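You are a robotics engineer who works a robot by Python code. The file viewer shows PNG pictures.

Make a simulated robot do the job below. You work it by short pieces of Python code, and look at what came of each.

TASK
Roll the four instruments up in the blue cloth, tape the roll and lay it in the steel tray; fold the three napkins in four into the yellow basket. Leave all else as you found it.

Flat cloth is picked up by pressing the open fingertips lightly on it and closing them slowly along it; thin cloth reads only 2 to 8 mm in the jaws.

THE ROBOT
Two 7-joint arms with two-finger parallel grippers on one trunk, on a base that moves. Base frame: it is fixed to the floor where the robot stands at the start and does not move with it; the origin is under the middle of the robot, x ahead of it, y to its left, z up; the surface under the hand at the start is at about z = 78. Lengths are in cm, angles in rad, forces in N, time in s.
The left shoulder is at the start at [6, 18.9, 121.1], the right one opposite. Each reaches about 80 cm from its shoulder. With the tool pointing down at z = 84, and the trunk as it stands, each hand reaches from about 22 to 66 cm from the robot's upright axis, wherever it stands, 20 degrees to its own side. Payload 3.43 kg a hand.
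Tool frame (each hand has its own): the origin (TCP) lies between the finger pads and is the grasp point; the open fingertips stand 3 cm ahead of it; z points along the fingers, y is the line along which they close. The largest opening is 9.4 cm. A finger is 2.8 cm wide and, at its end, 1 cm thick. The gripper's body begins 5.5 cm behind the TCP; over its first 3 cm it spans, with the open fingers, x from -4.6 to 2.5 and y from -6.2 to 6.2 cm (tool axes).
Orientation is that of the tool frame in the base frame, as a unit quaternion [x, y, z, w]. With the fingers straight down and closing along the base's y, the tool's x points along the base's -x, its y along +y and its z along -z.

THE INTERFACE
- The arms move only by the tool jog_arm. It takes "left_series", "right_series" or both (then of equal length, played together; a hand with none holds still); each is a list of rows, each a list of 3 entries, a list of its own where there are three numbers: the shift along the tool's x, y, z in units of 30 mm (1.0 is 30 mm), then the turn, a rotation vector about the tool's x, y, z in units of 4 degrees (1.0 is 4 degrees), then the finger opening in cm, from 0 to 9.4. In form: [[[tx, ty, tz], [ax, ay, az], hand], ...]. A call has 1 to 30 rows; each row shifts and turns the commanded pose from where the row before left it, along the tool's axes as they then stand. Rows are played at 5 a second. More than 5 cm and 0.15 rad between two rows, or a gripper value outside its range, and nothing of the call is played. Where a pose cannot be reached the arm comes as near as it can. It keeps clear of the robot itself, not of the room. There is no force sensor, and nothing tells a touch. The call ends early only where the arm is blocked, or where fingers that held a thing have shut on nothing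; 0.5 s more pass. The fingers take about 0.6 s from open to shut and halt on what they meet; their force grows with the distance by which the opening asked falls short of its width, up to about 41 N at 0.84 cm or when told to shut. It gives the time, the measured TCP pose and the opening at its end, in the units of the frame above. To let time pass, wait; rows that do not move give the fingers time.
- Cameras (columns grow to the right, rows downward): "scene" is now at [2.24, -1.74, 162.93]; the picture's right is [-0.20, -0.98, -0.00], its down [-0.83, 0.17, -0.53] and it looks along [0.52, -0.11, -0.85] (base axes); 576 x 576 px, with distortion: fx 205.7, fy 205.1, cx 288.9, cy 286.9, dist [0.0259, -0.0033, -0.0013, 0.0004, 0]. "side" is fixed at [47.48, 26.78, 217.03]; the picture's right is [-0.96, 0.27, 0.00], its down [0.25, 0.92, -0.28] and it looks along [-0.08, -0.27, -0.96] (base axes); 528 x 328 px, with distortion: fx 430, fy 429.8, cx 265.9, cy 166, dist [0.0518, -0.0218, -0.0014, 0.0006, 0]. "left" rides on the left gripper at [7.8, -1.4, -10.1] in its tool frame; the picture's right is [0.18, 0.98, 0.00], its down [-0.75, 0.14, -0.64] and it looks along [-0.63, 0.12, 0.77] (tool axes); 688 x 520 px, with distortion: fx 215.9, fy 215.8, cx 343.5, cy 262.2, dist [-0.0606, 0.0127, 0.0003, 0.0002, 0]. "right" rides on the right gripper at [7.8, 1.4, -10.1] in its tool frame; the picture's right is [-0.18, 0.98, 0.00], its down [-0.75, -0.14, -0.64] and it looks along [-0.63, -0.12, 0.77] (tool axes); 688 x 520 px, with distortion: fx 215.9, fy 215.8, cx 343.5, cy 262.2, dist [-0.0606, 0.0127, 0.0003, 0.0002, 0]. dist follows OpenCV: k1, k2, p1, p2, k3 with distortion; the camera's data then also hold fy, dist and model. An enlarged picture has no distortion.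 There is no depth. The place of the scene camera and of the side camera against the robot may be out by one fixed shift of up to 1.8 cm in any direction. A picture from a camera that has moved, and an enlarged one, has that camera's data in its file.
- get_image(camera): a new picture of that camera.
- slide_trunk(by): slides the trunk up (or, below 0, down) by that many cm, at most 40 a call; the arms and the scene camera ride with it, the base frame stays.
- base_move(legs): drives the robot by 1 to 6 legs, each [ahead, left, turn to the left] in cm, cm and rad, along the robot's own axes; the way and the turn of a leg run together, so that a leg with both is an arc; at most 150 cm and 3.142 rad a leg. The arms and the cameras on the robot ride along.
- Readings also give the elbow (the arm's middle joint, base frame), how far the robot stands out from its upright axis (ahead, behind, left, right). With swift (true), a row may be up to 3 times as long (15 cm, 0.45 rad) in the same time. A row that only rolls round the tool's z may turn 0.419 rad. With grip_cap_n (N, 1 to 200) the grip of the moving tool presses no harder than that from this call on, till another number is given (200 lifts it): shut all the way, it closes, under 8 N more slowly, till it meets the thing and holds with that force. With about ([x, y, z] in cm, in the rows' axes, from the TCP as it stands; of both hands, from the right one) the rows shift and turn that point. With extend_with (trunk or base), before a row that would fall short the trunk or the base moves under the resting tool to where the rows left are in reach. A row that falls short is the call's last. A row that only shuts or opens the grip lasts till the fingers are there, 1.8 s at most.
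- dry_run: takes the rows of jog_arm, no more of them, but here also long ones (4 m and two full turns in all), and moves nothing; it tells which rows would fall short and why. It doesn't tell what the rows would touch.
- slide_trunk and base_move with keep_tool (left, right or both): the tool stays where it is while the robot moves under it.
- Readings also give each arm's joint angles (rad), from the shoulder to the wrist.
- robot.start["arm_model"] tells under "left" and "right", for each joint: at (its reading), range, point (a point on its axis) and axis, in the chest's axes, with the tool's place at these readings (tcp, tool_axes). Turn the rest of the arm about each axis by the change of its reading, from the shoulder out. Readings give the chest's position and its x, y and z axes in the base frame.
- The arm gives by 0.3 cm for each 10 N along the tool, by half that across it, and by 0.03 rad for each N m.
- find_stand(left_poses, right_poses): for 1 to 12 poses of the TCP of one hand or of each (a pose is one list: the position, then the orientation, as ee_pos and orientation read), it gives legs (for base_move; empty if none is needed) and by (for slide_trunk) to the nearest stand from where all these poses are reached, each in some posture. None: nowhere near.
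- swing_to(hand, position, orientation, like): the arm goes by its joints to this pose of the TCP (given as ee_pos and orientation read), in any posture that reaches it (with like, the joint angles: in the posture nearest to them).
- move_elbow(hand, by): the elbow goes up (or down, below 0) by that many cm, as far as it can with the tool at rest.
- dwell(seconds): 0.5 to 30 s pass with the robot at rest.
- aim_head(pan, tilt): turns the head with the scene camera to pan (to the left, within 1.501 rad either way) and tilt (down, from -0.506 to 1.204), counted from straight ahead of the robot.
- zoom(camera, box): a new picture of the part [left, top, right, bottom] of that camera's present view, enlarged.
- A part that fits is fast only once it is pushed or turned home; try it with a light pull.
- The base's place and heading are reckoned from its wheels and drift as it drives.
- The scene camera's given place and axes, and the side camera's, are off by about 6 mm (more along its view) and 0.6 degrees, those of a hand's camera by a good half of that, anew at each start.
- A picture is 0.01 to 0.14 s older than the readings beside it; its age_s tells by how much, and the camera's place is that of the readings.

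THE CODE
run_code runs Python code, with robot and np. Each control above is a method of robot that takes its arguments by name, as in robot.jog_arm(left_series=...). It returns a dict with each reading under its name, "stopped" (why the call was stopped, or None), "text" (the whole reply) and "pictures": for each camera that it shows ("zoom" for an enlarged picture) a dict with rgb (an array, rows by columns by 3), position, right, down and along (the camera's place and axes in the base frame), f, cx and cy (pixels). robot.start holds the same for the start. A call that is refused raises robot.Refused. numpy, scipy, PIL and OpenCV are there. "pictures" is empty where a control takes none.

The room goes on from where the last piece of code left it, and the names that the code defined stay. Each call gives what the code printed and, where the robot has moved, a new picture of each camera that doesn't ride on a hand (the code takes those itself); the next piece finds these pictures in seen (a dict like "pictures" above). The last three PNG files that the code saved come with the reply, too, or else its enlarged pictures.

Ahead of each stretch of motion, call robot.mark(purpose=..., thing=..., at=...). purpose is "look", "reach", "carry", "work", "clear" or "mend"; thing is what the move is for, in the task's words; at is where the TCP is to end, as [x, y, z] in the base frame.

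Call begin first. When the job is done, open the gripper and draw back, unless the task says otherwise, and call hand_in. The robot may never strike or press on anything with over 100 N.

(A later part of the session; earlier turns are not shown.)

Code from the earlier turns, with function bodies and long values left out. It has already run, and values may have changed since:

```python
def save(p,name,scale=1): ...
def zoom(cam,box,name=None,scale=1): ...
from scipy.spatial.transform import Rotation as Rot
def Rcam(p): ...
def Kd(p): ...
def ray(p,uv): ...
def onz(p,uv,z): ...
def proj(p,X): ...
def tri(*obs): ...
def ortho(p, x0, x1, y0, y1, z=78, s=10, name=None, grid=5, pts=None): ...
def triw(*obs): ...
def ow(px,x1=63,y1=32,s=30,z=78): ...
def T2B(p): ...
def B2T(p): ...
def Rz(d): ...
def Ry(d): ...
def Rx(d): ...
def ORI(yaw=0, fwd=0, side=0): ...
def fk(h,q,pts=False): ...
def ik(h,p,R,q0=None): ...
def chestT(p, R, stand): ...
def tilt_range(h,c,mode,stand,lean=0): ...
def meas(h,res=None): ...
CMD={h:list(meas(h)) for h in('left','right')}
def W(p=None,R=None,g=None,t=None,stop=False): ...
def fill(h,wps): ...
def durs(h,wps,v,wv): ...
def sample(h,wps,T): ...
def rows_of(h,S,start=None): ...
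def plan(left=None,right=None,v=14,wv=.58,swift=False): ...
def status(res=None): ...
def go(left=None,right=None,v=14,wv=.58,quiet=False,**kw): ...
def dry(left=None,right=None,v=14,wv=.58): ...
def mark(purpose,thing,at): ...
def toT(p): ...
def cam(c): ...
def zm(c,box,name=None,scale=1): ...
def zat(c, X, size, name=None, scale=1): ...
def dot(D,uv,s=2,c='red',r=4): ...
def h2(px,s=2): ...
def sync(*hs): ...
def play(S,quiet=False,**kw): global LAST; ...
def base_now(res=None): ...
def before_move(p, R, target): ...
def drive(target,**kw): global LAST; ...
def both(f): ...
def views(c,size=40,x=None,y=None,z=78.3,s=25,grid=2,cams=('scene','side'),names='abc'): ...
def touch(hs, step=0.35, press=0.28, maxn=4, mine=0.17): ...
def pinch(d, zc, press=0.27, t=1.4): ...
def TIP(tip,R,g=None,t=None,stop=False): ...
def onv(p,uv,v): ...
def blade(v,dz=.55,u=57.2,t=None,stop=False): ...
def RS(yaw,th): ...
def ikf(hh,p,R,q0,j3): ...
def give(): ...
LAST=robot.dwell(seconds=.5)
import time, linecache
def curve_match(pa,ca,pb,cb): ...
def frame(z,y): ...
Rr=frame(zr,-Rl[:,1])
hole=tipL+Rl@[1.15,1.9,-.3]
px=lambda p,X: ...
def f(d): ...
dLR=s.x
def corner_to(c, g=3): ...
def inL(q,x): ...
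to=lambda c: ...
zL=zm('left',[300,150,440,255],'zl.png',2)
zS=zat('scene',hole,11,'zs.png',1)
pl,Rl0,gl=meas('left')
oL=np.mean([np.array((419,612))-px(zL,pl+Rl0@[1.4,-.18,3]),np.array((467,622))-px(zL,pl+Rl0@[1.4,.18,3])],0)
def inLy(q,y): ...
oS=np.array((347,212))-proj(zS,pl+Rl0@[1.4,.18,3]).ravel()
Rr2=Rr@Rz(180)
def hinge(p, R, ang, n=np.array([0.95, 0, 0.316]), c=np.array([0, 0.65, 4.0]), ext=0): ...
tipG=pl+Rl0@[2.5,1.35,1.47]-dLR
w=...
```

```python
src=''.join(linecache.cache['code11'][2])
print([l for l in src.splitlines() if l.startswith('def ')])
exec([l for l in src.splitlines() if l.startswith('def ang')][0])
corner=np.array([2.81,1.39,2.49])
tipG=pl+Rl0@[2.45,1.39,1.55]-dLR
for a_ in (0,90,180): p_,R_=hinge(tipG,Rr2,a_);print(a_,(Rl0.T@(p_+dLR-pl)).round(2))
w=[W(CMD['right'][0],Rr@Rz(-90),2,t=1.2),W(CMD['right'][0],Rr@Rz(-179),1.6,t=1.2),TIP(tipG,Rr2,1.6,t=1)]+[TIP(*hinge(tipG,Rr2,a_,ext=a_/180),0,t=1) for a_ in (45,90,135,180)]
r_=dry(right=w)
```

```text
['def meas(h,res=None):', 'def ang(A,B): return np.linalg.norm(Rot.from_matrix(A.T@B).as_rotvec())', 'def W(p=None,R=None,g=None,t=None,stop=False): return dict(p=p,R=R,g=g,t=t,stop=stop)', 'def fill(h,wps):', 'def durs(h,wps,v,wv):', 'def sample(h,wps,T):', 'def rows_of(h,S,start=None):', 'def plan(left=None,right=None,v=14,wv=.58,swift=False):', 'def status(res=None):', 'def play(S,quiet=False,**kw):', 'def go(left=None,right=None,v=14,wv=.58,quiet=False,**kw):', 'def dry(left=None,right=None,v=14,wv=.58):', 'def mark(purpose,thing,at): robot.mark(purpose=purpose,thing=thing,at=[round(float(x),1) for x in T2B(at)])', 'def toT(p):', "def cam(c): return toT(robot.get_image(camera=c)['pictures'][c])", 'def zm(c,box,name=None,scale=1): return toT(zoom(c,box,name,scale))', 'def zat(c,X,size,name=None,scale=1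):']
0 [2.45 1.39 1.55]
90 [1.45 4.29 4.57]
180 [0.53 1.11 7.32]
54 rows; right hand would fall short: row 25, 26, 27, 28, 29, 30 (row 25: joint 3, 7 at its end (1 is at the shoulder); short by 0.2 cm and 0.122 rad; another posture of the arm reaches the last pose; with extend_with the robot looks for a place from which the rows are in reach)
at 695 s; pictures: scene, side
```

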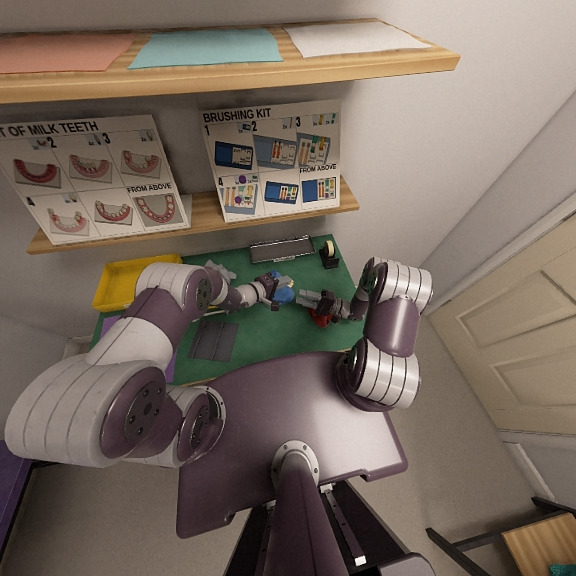

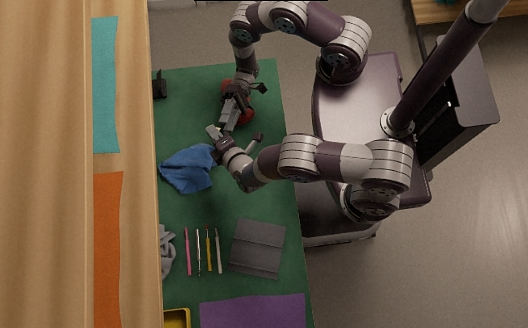

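```python
w=[TIP(tipG-1.8*Rr[:,2],Rr,1.6,t=1),TIP(tipG,Rr,1.6,t=1)]+[TIP(*hinge(tipG,Rr,a_,ext=a_/180),0,t=1) for a_ in (45,90,135,180)]
r_=dry(right=w)
for x in w: print(x['p'].round(1),'cam',(x['p']+x['R']@[7.8,1.4,-10.1]).round(1),'wrist',(x['p']-27*x['R'][:,2]).round(1))
```

```text
30 rows; every row is in reach
[ 49.6 -17.5  98. ] cam [ 39.  -24.6  99.8] wrist [ 39.2 -41.9  92.8]
[ 50.3 -15.9  98.3] cam [ 39.7 -23.  100.1] wrist [ 39.9 -40.3  93.2]
[ 50.2 -15.6  96.8] cam [ 38.7 -21.2  95.9] wrist [ 38.  -39.6  99.1]
[ 51.  -16.3  95.3] cam [ 40.3 -22.1  91.3] wrist [ 33.9 -36.1 102. ]
[ 52.3 -17.7  95. ] cam [ 43.7 -25.3  89.4] wrist [ 30.  -31.9 100.2]
[ 53.4 -19.1  96.3] cam [ 46.9 -29.   91.4] wrist [ 28.6 -29.7  95.1]
at 695 s; pictures: scene, side
```

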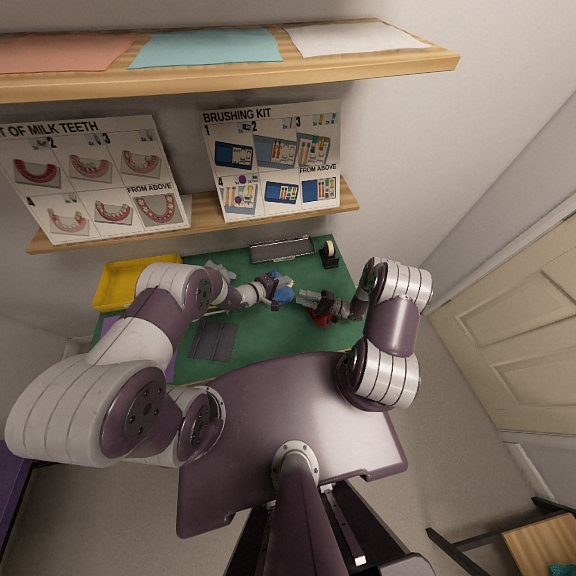

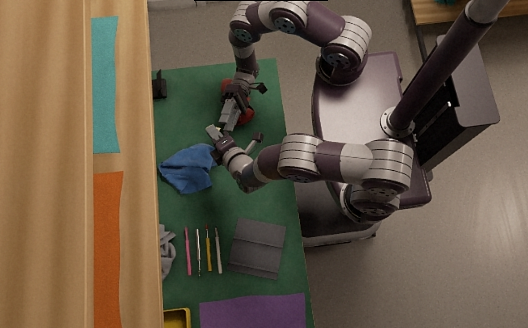

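```python
e=meas('right')[0]-CMD['right'][0];tipG=pl+Rl0@[2.45,1.39,1.55]-dLR-e
mark('mend','tape',tipG-3*Rr[:,2])
go(right=[TIP(tipG-1.8*Rr[:,2],Rr,1.6,t=1.0),TIP(tipG,Rr,1.6,t=1.0)],quiet=True);print(give())
zL=zm('left',[300,150,440,255],'zl.png',2)
zS=zat('scene',hole,9,'zs.png',1)
zR=zm('right',[300,190,400,265],'zr.png',2)
```

```text
([array([-0.01,  0.2 ,  0.02]), array([ 0.11,  0.02, -0.02])], 0.13, 1.58)
at 698 s; pictures: scene, side, zl.png, zs.png, zr.png
```

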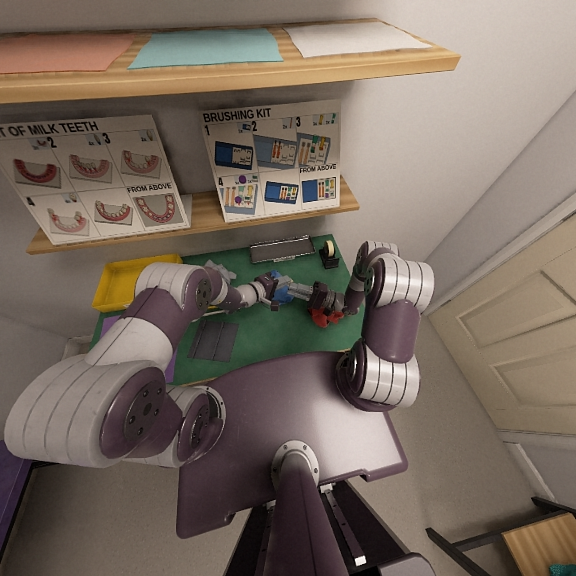

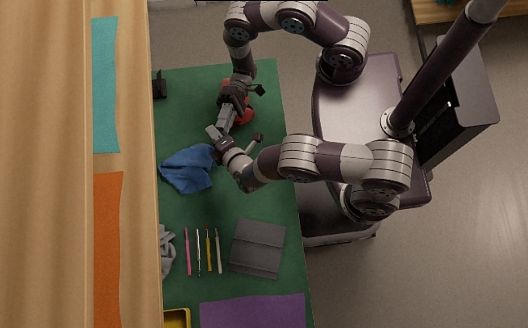

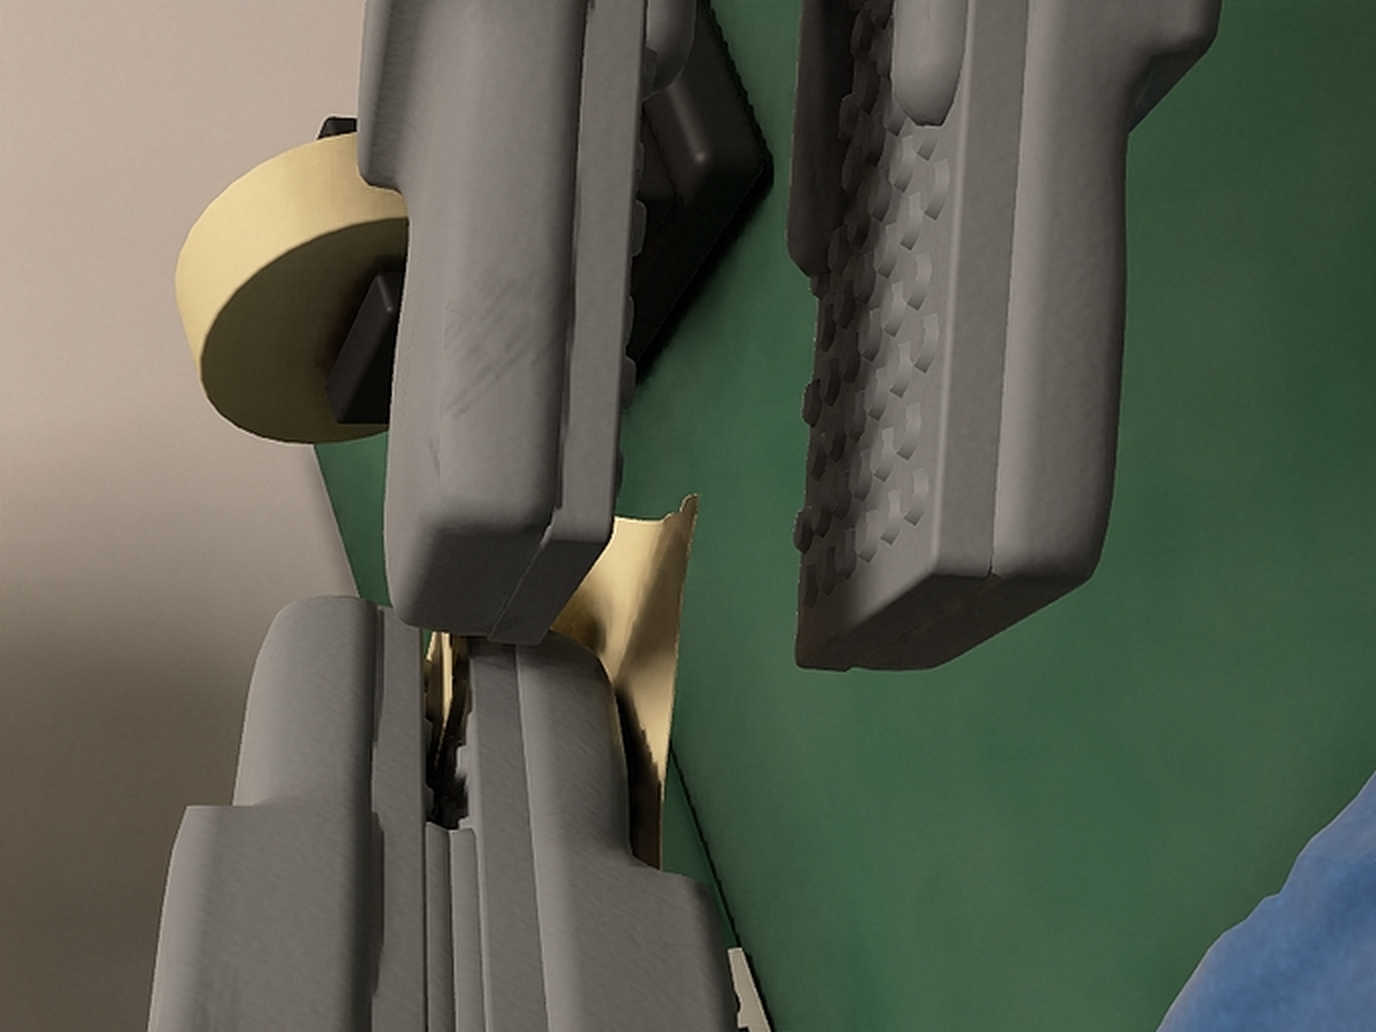

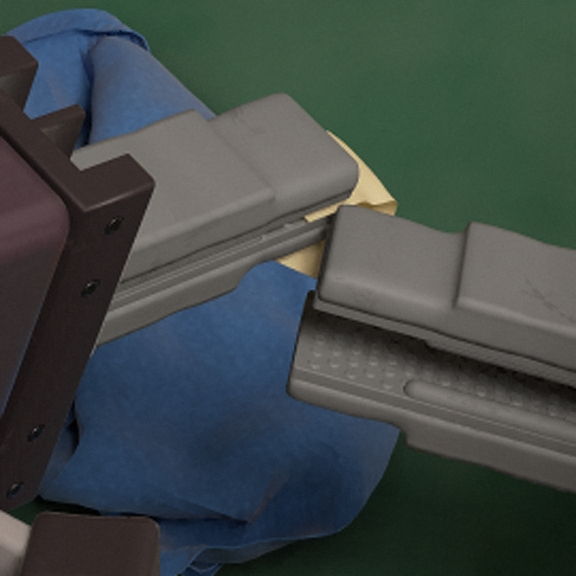

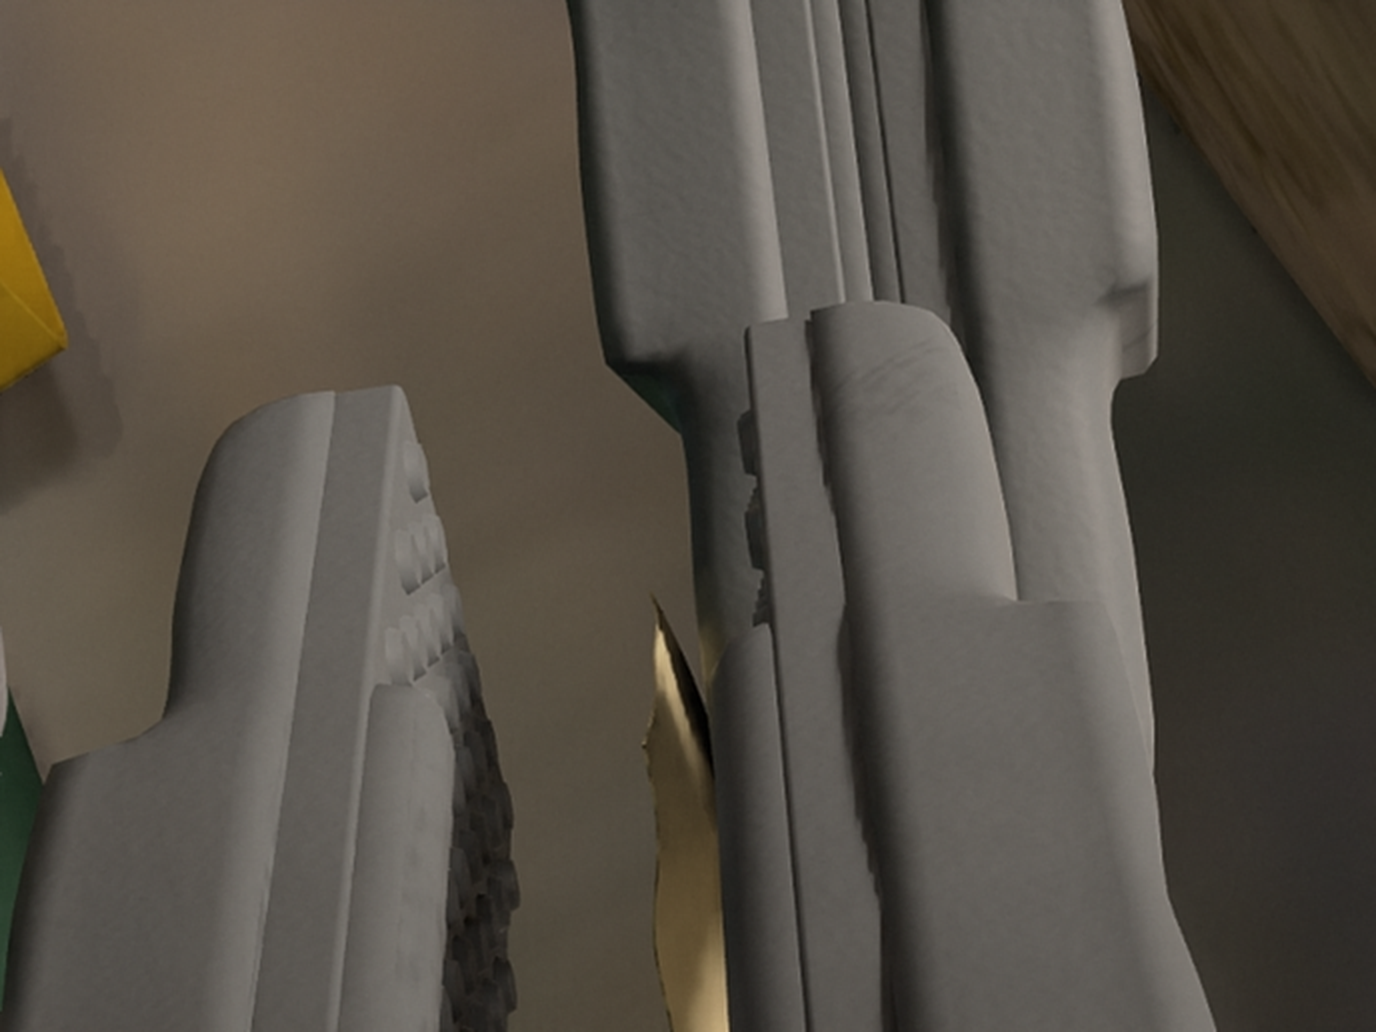

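```python
tipG=tipG+Rl0@[.1,-.15,0]
def hinge(p,R,th,n=np.array([.96,0,.28]),c=np.array([0,.6,4.1]),ext=0):
    Q=Rl0@Rot.from_rotvec(n/np.linalg.norm(n)*np.radians(th)).as_matrix()@Rl0.T;C=pl+Rl0@c-dLR-e
    return C+Q@(p-C)+ext*(Q@Rl0@np.array([.52,0,-.85])),Q@R
go(right=[TIP(tipG,Rr,0,t=.6),W(t=.4)],quiet=True);print(give())
if LAST['right_grip_width']>.08:
    w=[TIP(*hinge(tipG,Rr,a_,ext=x_),0,t=1.0) for a_,x_ in ((35,0),(75,.1),(125,.4),(178,.7))]
    mark('mend','tape',w[-1]['p'])
    go(right=w,quiet=True);print(give())
zL=zm('left',[280,110,440,230],'zl.png',2)
zS=zat('scene',hole+[1,-3,0],13,'zs.png',1)
zR=zm('right',[270,170,430,290],'zr.png',2)
```

```text
([array([-0.05,  0.1 ,  0.02]), array([ 0.2 ,  0.09, -0.02])], 0.13, 0.1)
([array([-0.06,  0.12,  0.01]), array([0.15, 0.17, 0.  ])], 0.13, 0.1)
at 705 s; pictures: scene, side, zl.png, zs.png, zr.png
```

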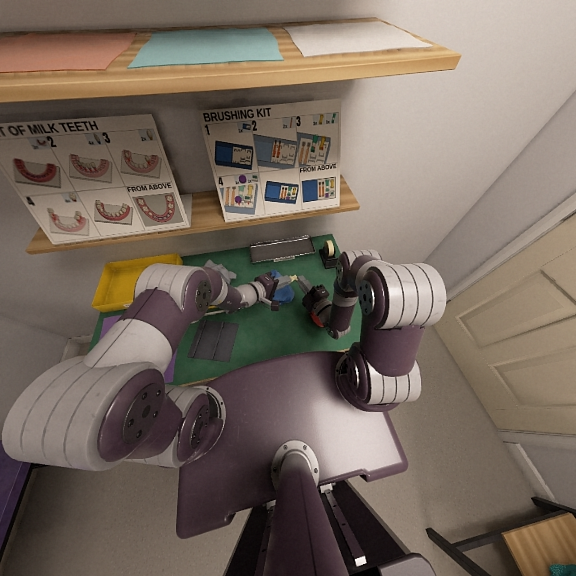

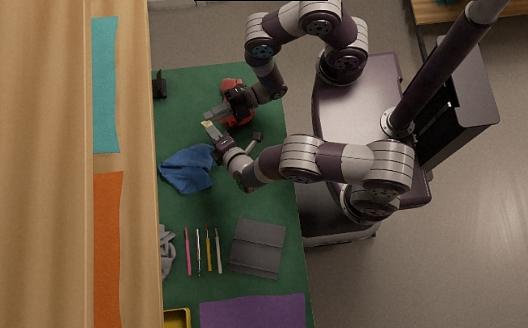

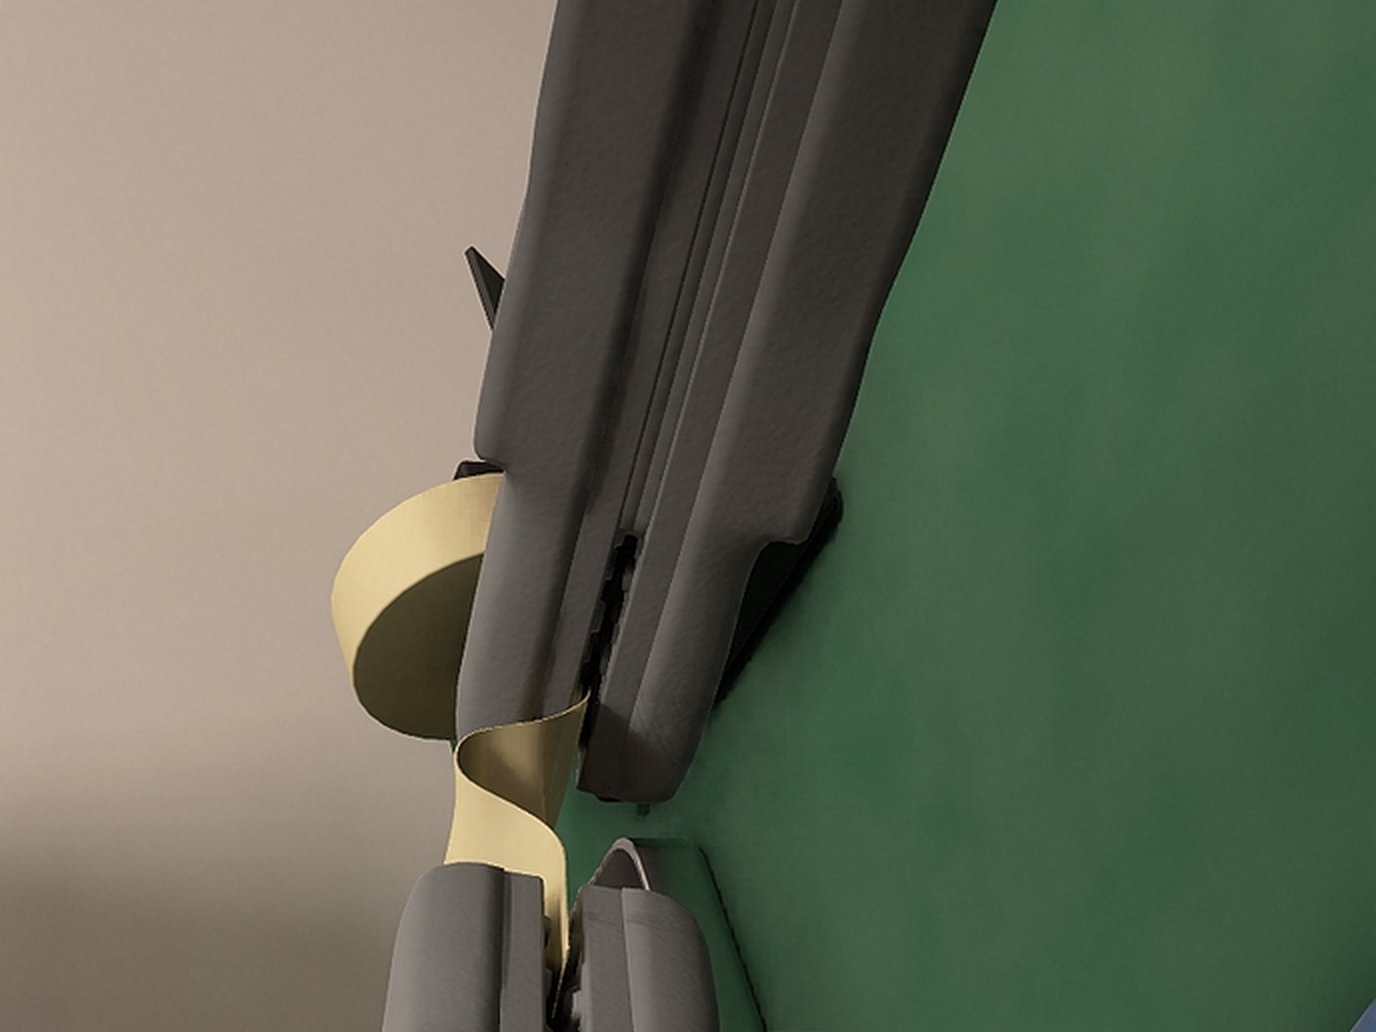

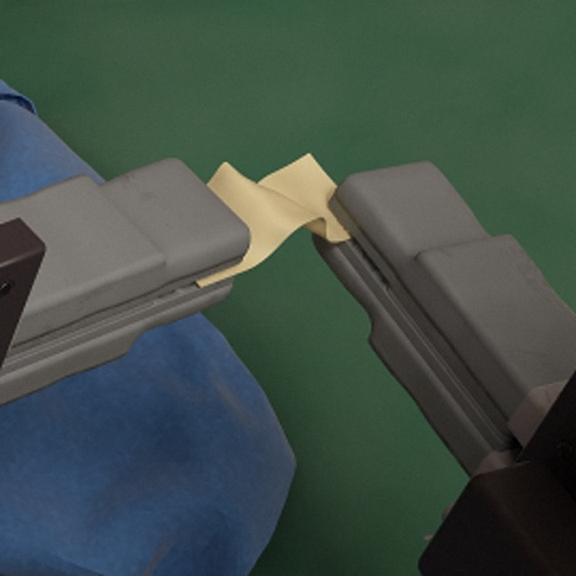

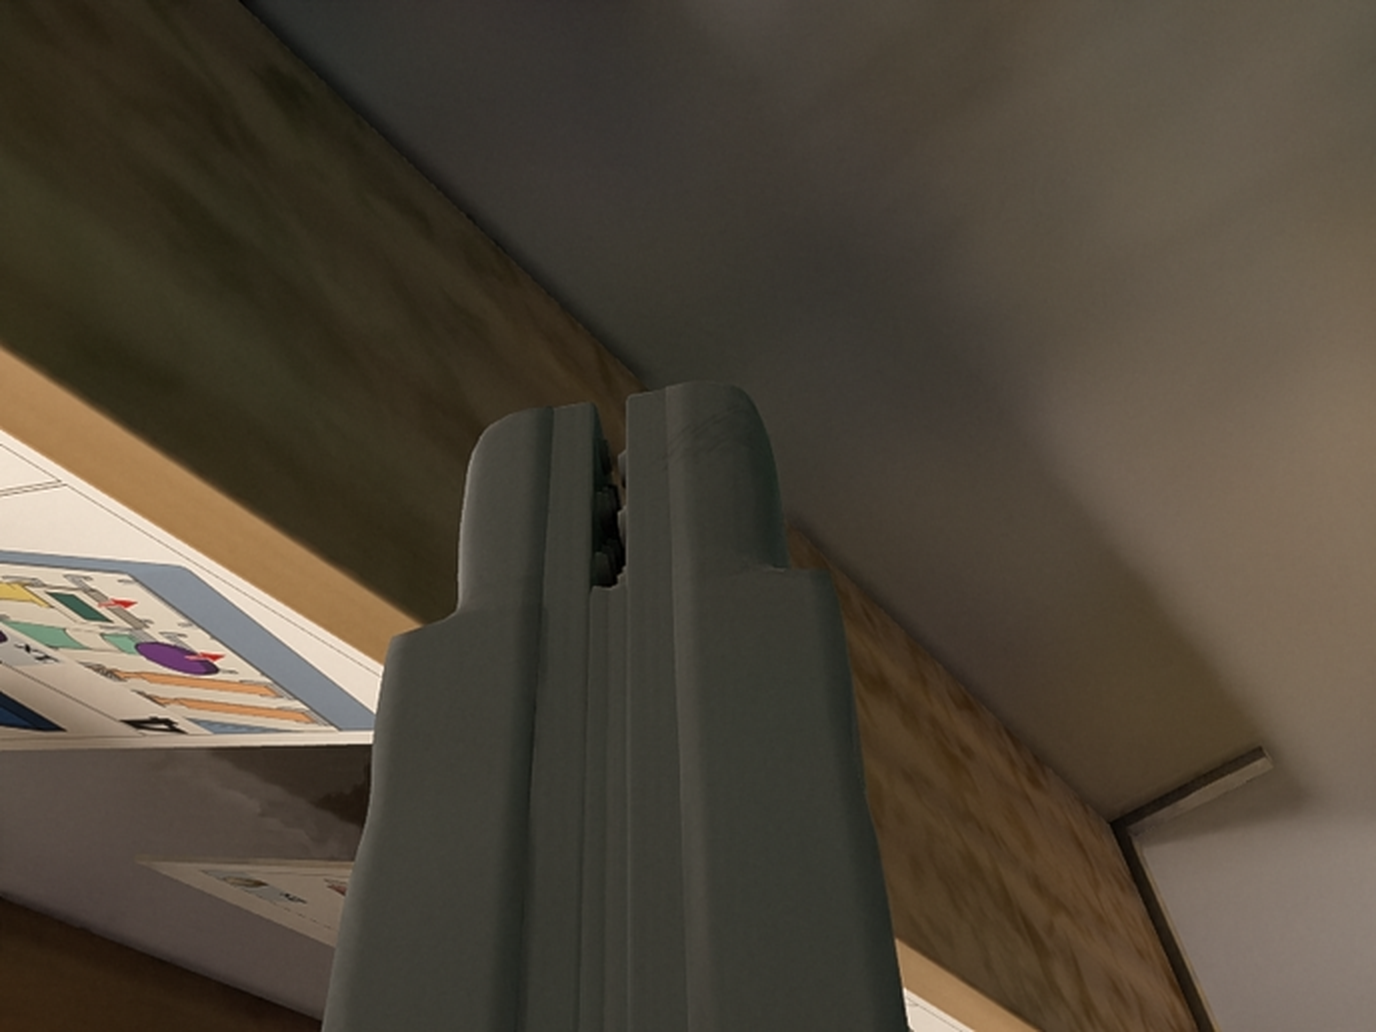

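```python
p1=CMD['right'][0]+Rl0@[0,-.15,.9];Rq=CMD['right'][1]
go(right=[W(p1,Rq,0,t=.8)],quiet=True);print(give())
zL=zm('left',[280,110,440,230],'zl0.png',1)
mark('clear','tape',p1+Rl0@[0,-.5,4])
go(right=[W(p1+Rl0@[0,-.5,0],Rq,1.2,t=.6,stop=True),W(p1+Rl0@[0,-.6,1.6],Rq,1.2,t=1.8),W(p1+Rl0@[0,-.6,4],Rq,1.2,t=.8)],quiet=True);print(give())
zL=zm('left',[280,110,440,270],'zl.png',2)
zS=zat('scene',hole+[1,-3,0],13,'zs.png',1)
```

```text
([array([-0.06,  0.09, -0.  ]), array([0.15, 0.07, 0.01])], 0.13, 0.1)
([array([-0.05,  0.09,  0.01]), array([ 0.13,  0.06, -0.05])], 0.13, 1.19)
at 709 s; pictures: scene, side, zl0.png, zl.png, zs.png
```

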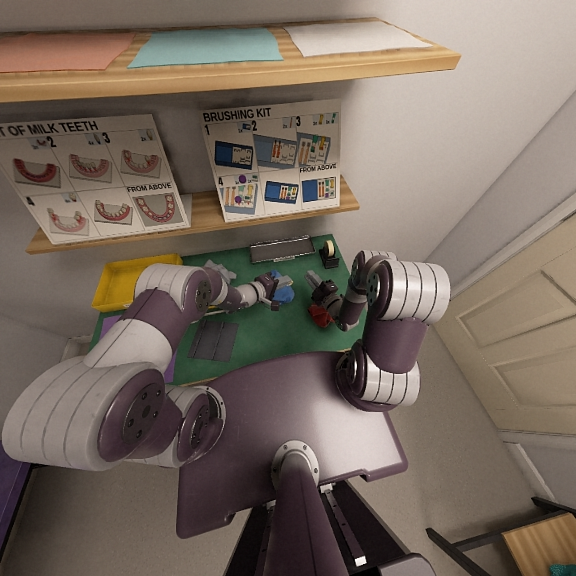

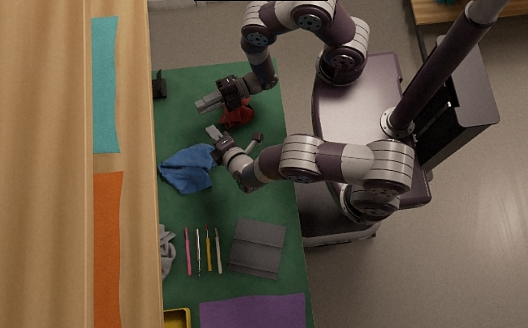

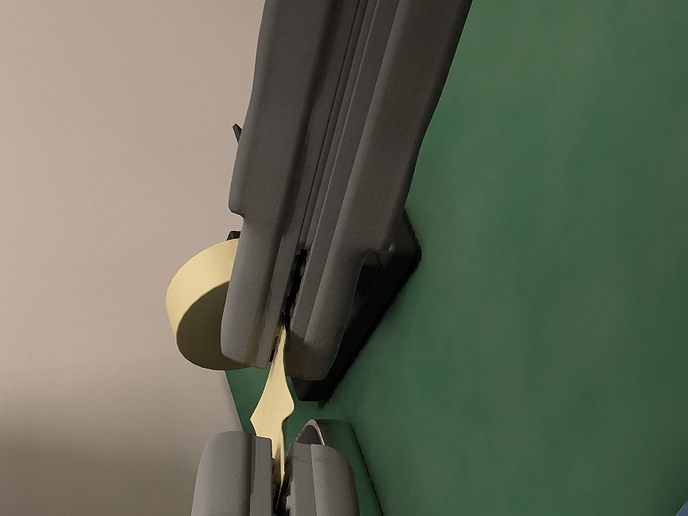

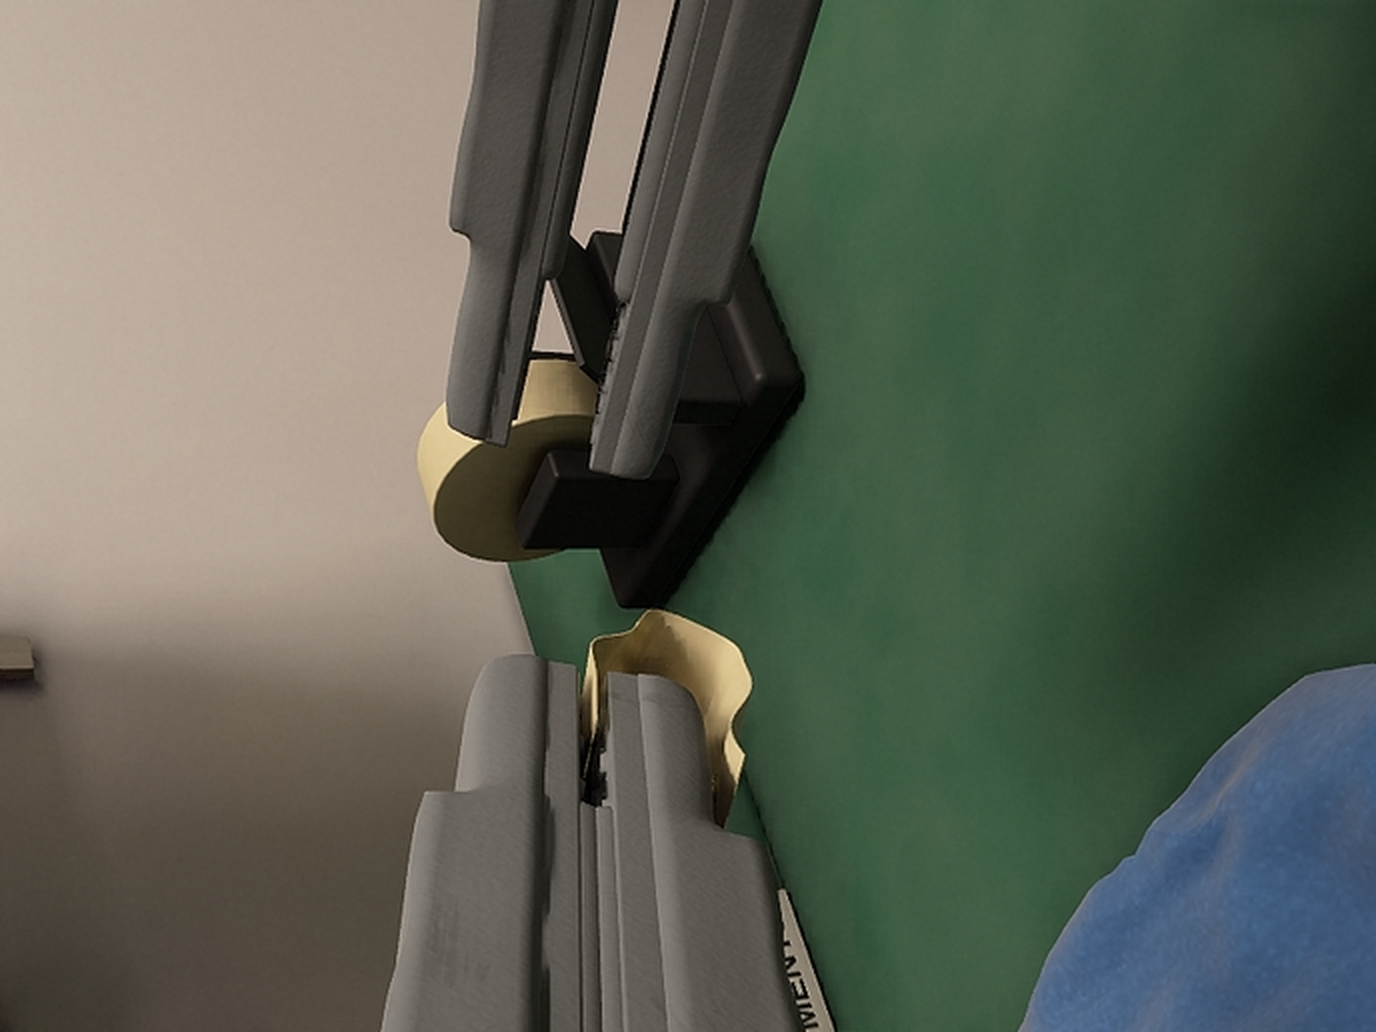

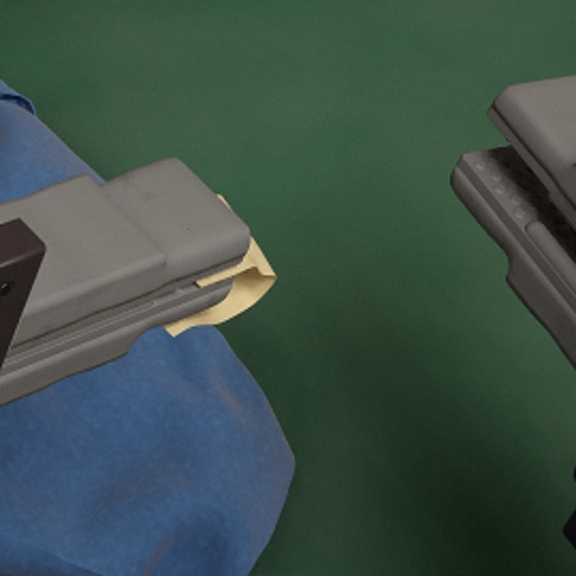

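```python
pl,Rl0,gl=meas('left')
zL=zm('left',[315,180,405,248],'zl.png',2);zS=zat('scene',hole,7,'zs.png',2)
zH=zat('scene',[76,14,112],50,'zh.png',2)
```

```text
at 709 s; pictures: zl.png, zs.png, zh.png
```

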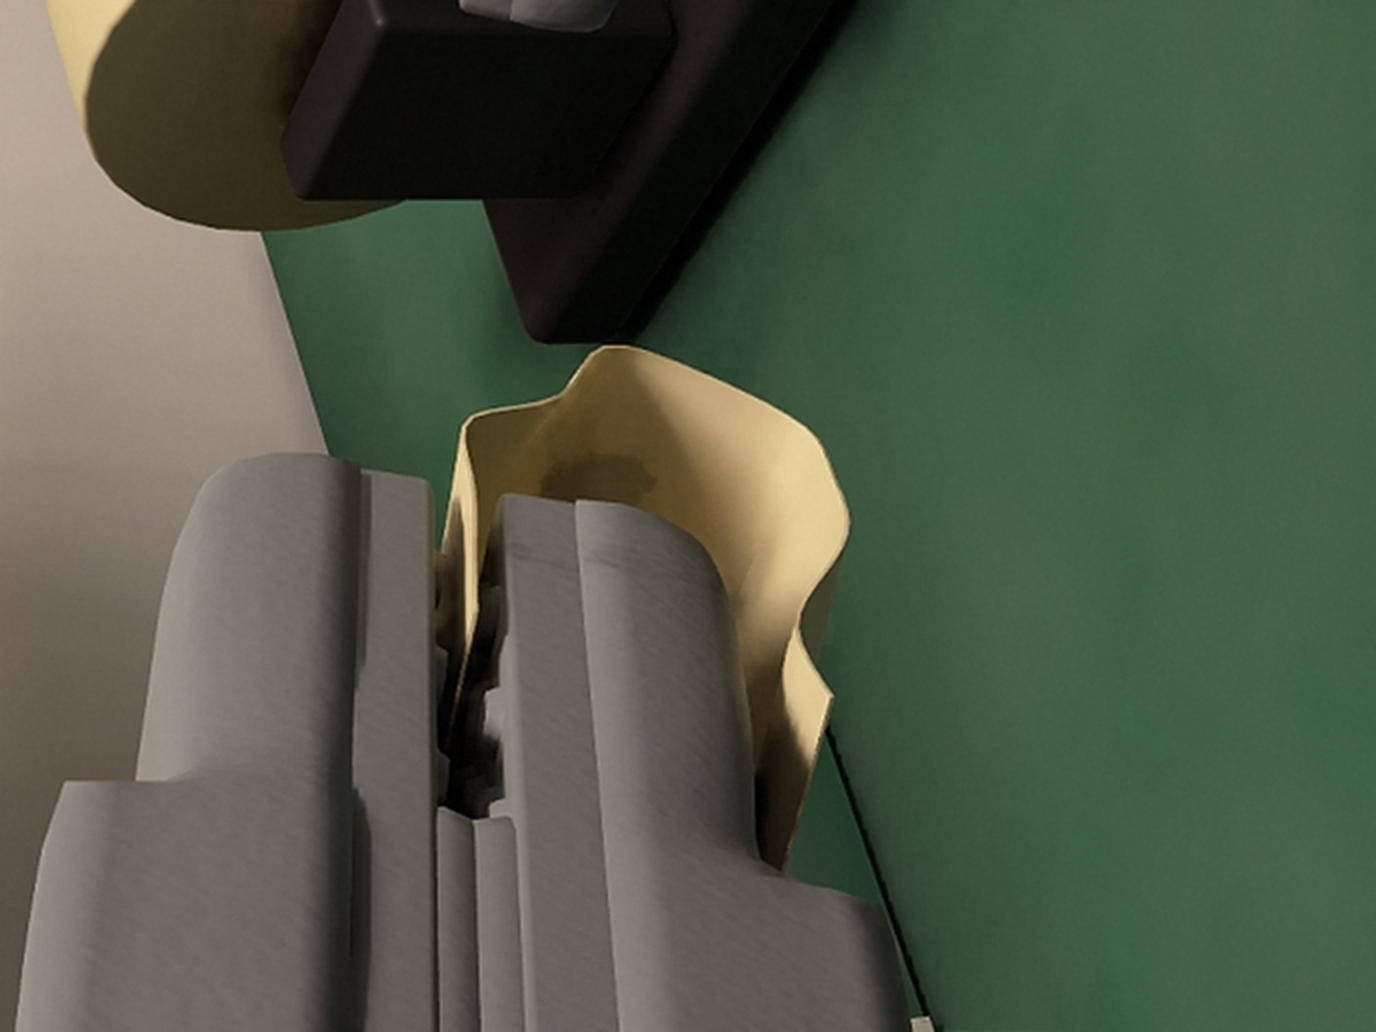

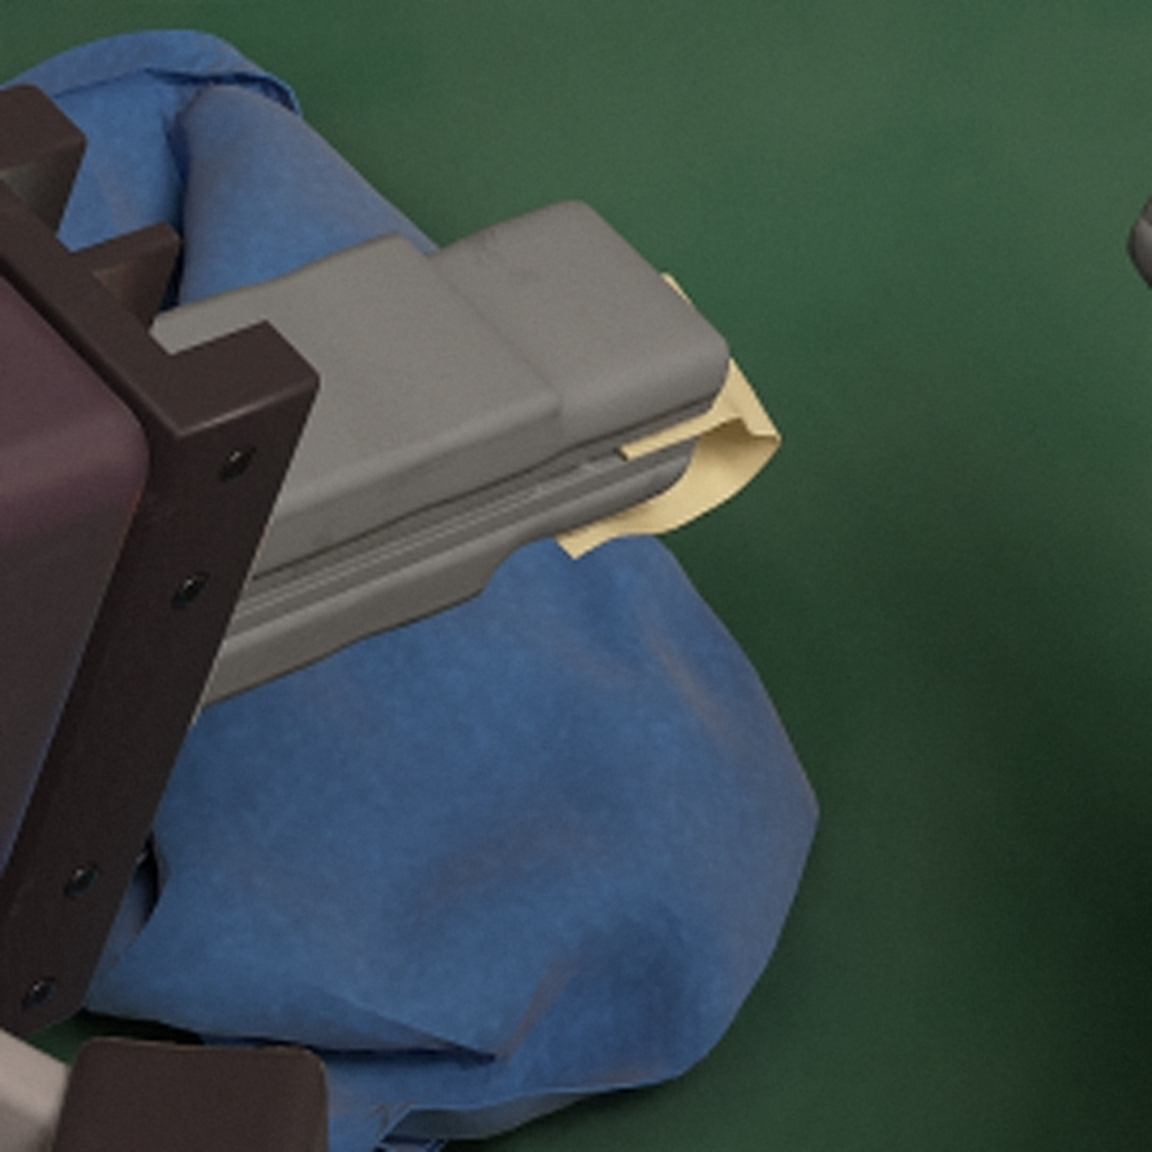

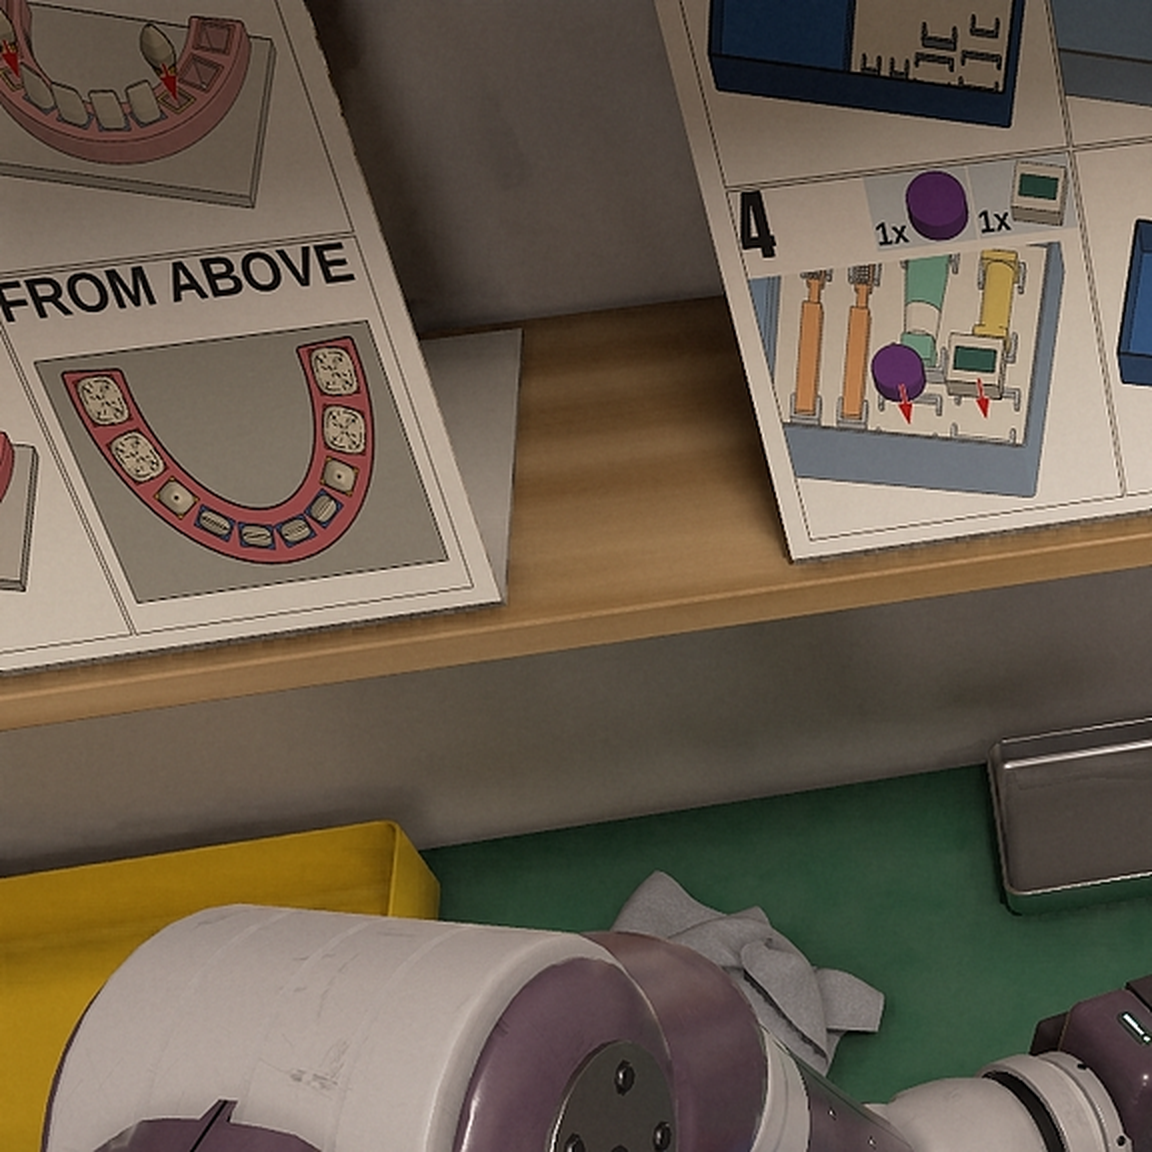

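```python
oL=np.mean([np.array((432,480))-px(zL,pl+Rl0@[1.4,-.18,3]),np.array((505,494))-px(zL,pl+Rl0@[1.4,.18,3])],0)
oS=np.array((706,431))-px(zS,pl+Rl0@[1.4,.18,3])
for n,a,b in [('tab',(478,615),(625,457)),('k0',(468,420),(738,419)),('k1',(565,395),(752,433)),('apex',(610,347),(780,437)),('k3',(815,435),(735,495)),('k4',(850,525),(678,528)),('dip',(800,625),(625,537)),('corner',(832,698),(575,557))]:
    X,res=tri((zL,h2(np.array(a)-oL)),(zS,h2(np.array(b)-oS)));print(n,(Rl0.T@(X-pl)).round(2),res)
for z in (111.5,112.5):
    print(z,[onz(zH,h2(q),z).round(1).tolist() for q in [(505,622),(795,578),(503,602),(792,561)]])
```

```text
tab [ 1.52 -0.02  1.56] [0.04 0.04]
k0 [ 1.57 -0.04  3.28] [0.02 0.02]
k1 [1.51 0.44 3.78] [0.03 0.03]
apex [1.55 0.66 4.32] [0.03 0.03]
k3 [1.37 1.71 4.19] [0.01 0.01]
k4 [1.46 1.76 3.17] [0.01 0.01]
dip [1.51 1.41 2.09] [0.03 0.03]
corner [1.55 1.44 1.33] [0.02 0.02]
111.5 [[74.2, 16.8, 111.5], [74.5, 4.6, 111.5], [75.5, 17.0, 111.5], [75.6, 4.7, 111.5]]
112.5 [[73.0, 16.4, 112.5], [73.3, 4.4, 112.5], [74.3, 16.5, 112.5], [74.4, 4.5, 112.5]]
at 709 s; pictures: none, as the robot has not moved
```

```python
pm=to([2.5,1.55,3.5])
tm=pm+3*Rr[:,2]+Rl0@[2.2,.6,3]
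Rmid=Rot.from_rotvec(Rot.from_matrix(Rr@CMD['right'][1].T).as_rotvec()*0).as_matrix()
w=[TIP(tm+[0,-1,.5],hinge(tipG,Rr,120)[1],2,t=1.0),TIP(tm,hinge(tipG,Rr,60)[1],3,t=1.0),TIP(tm,Rr,3,t=1.0),W(pm,Rr,3,t=1.0)]
r_=dry(right=w)
if 'every row' in r_['text']:
    mark('mend','tape',pm)
    go(right=w,quiet=True);print(give())
    zL=zm('left',[315,170,415,245],'zl.png',2);zS=zat('scene',hole,7,'zs.png',2)
```

```text
30 rows; every row is in reach
([array([-0.05,  0.07, -0.  ]), array([0.21, 0.09, 0.  ])], 0.13, 3.1)
at 716 s; pictures: scene, side, zl.png, zs.png
```

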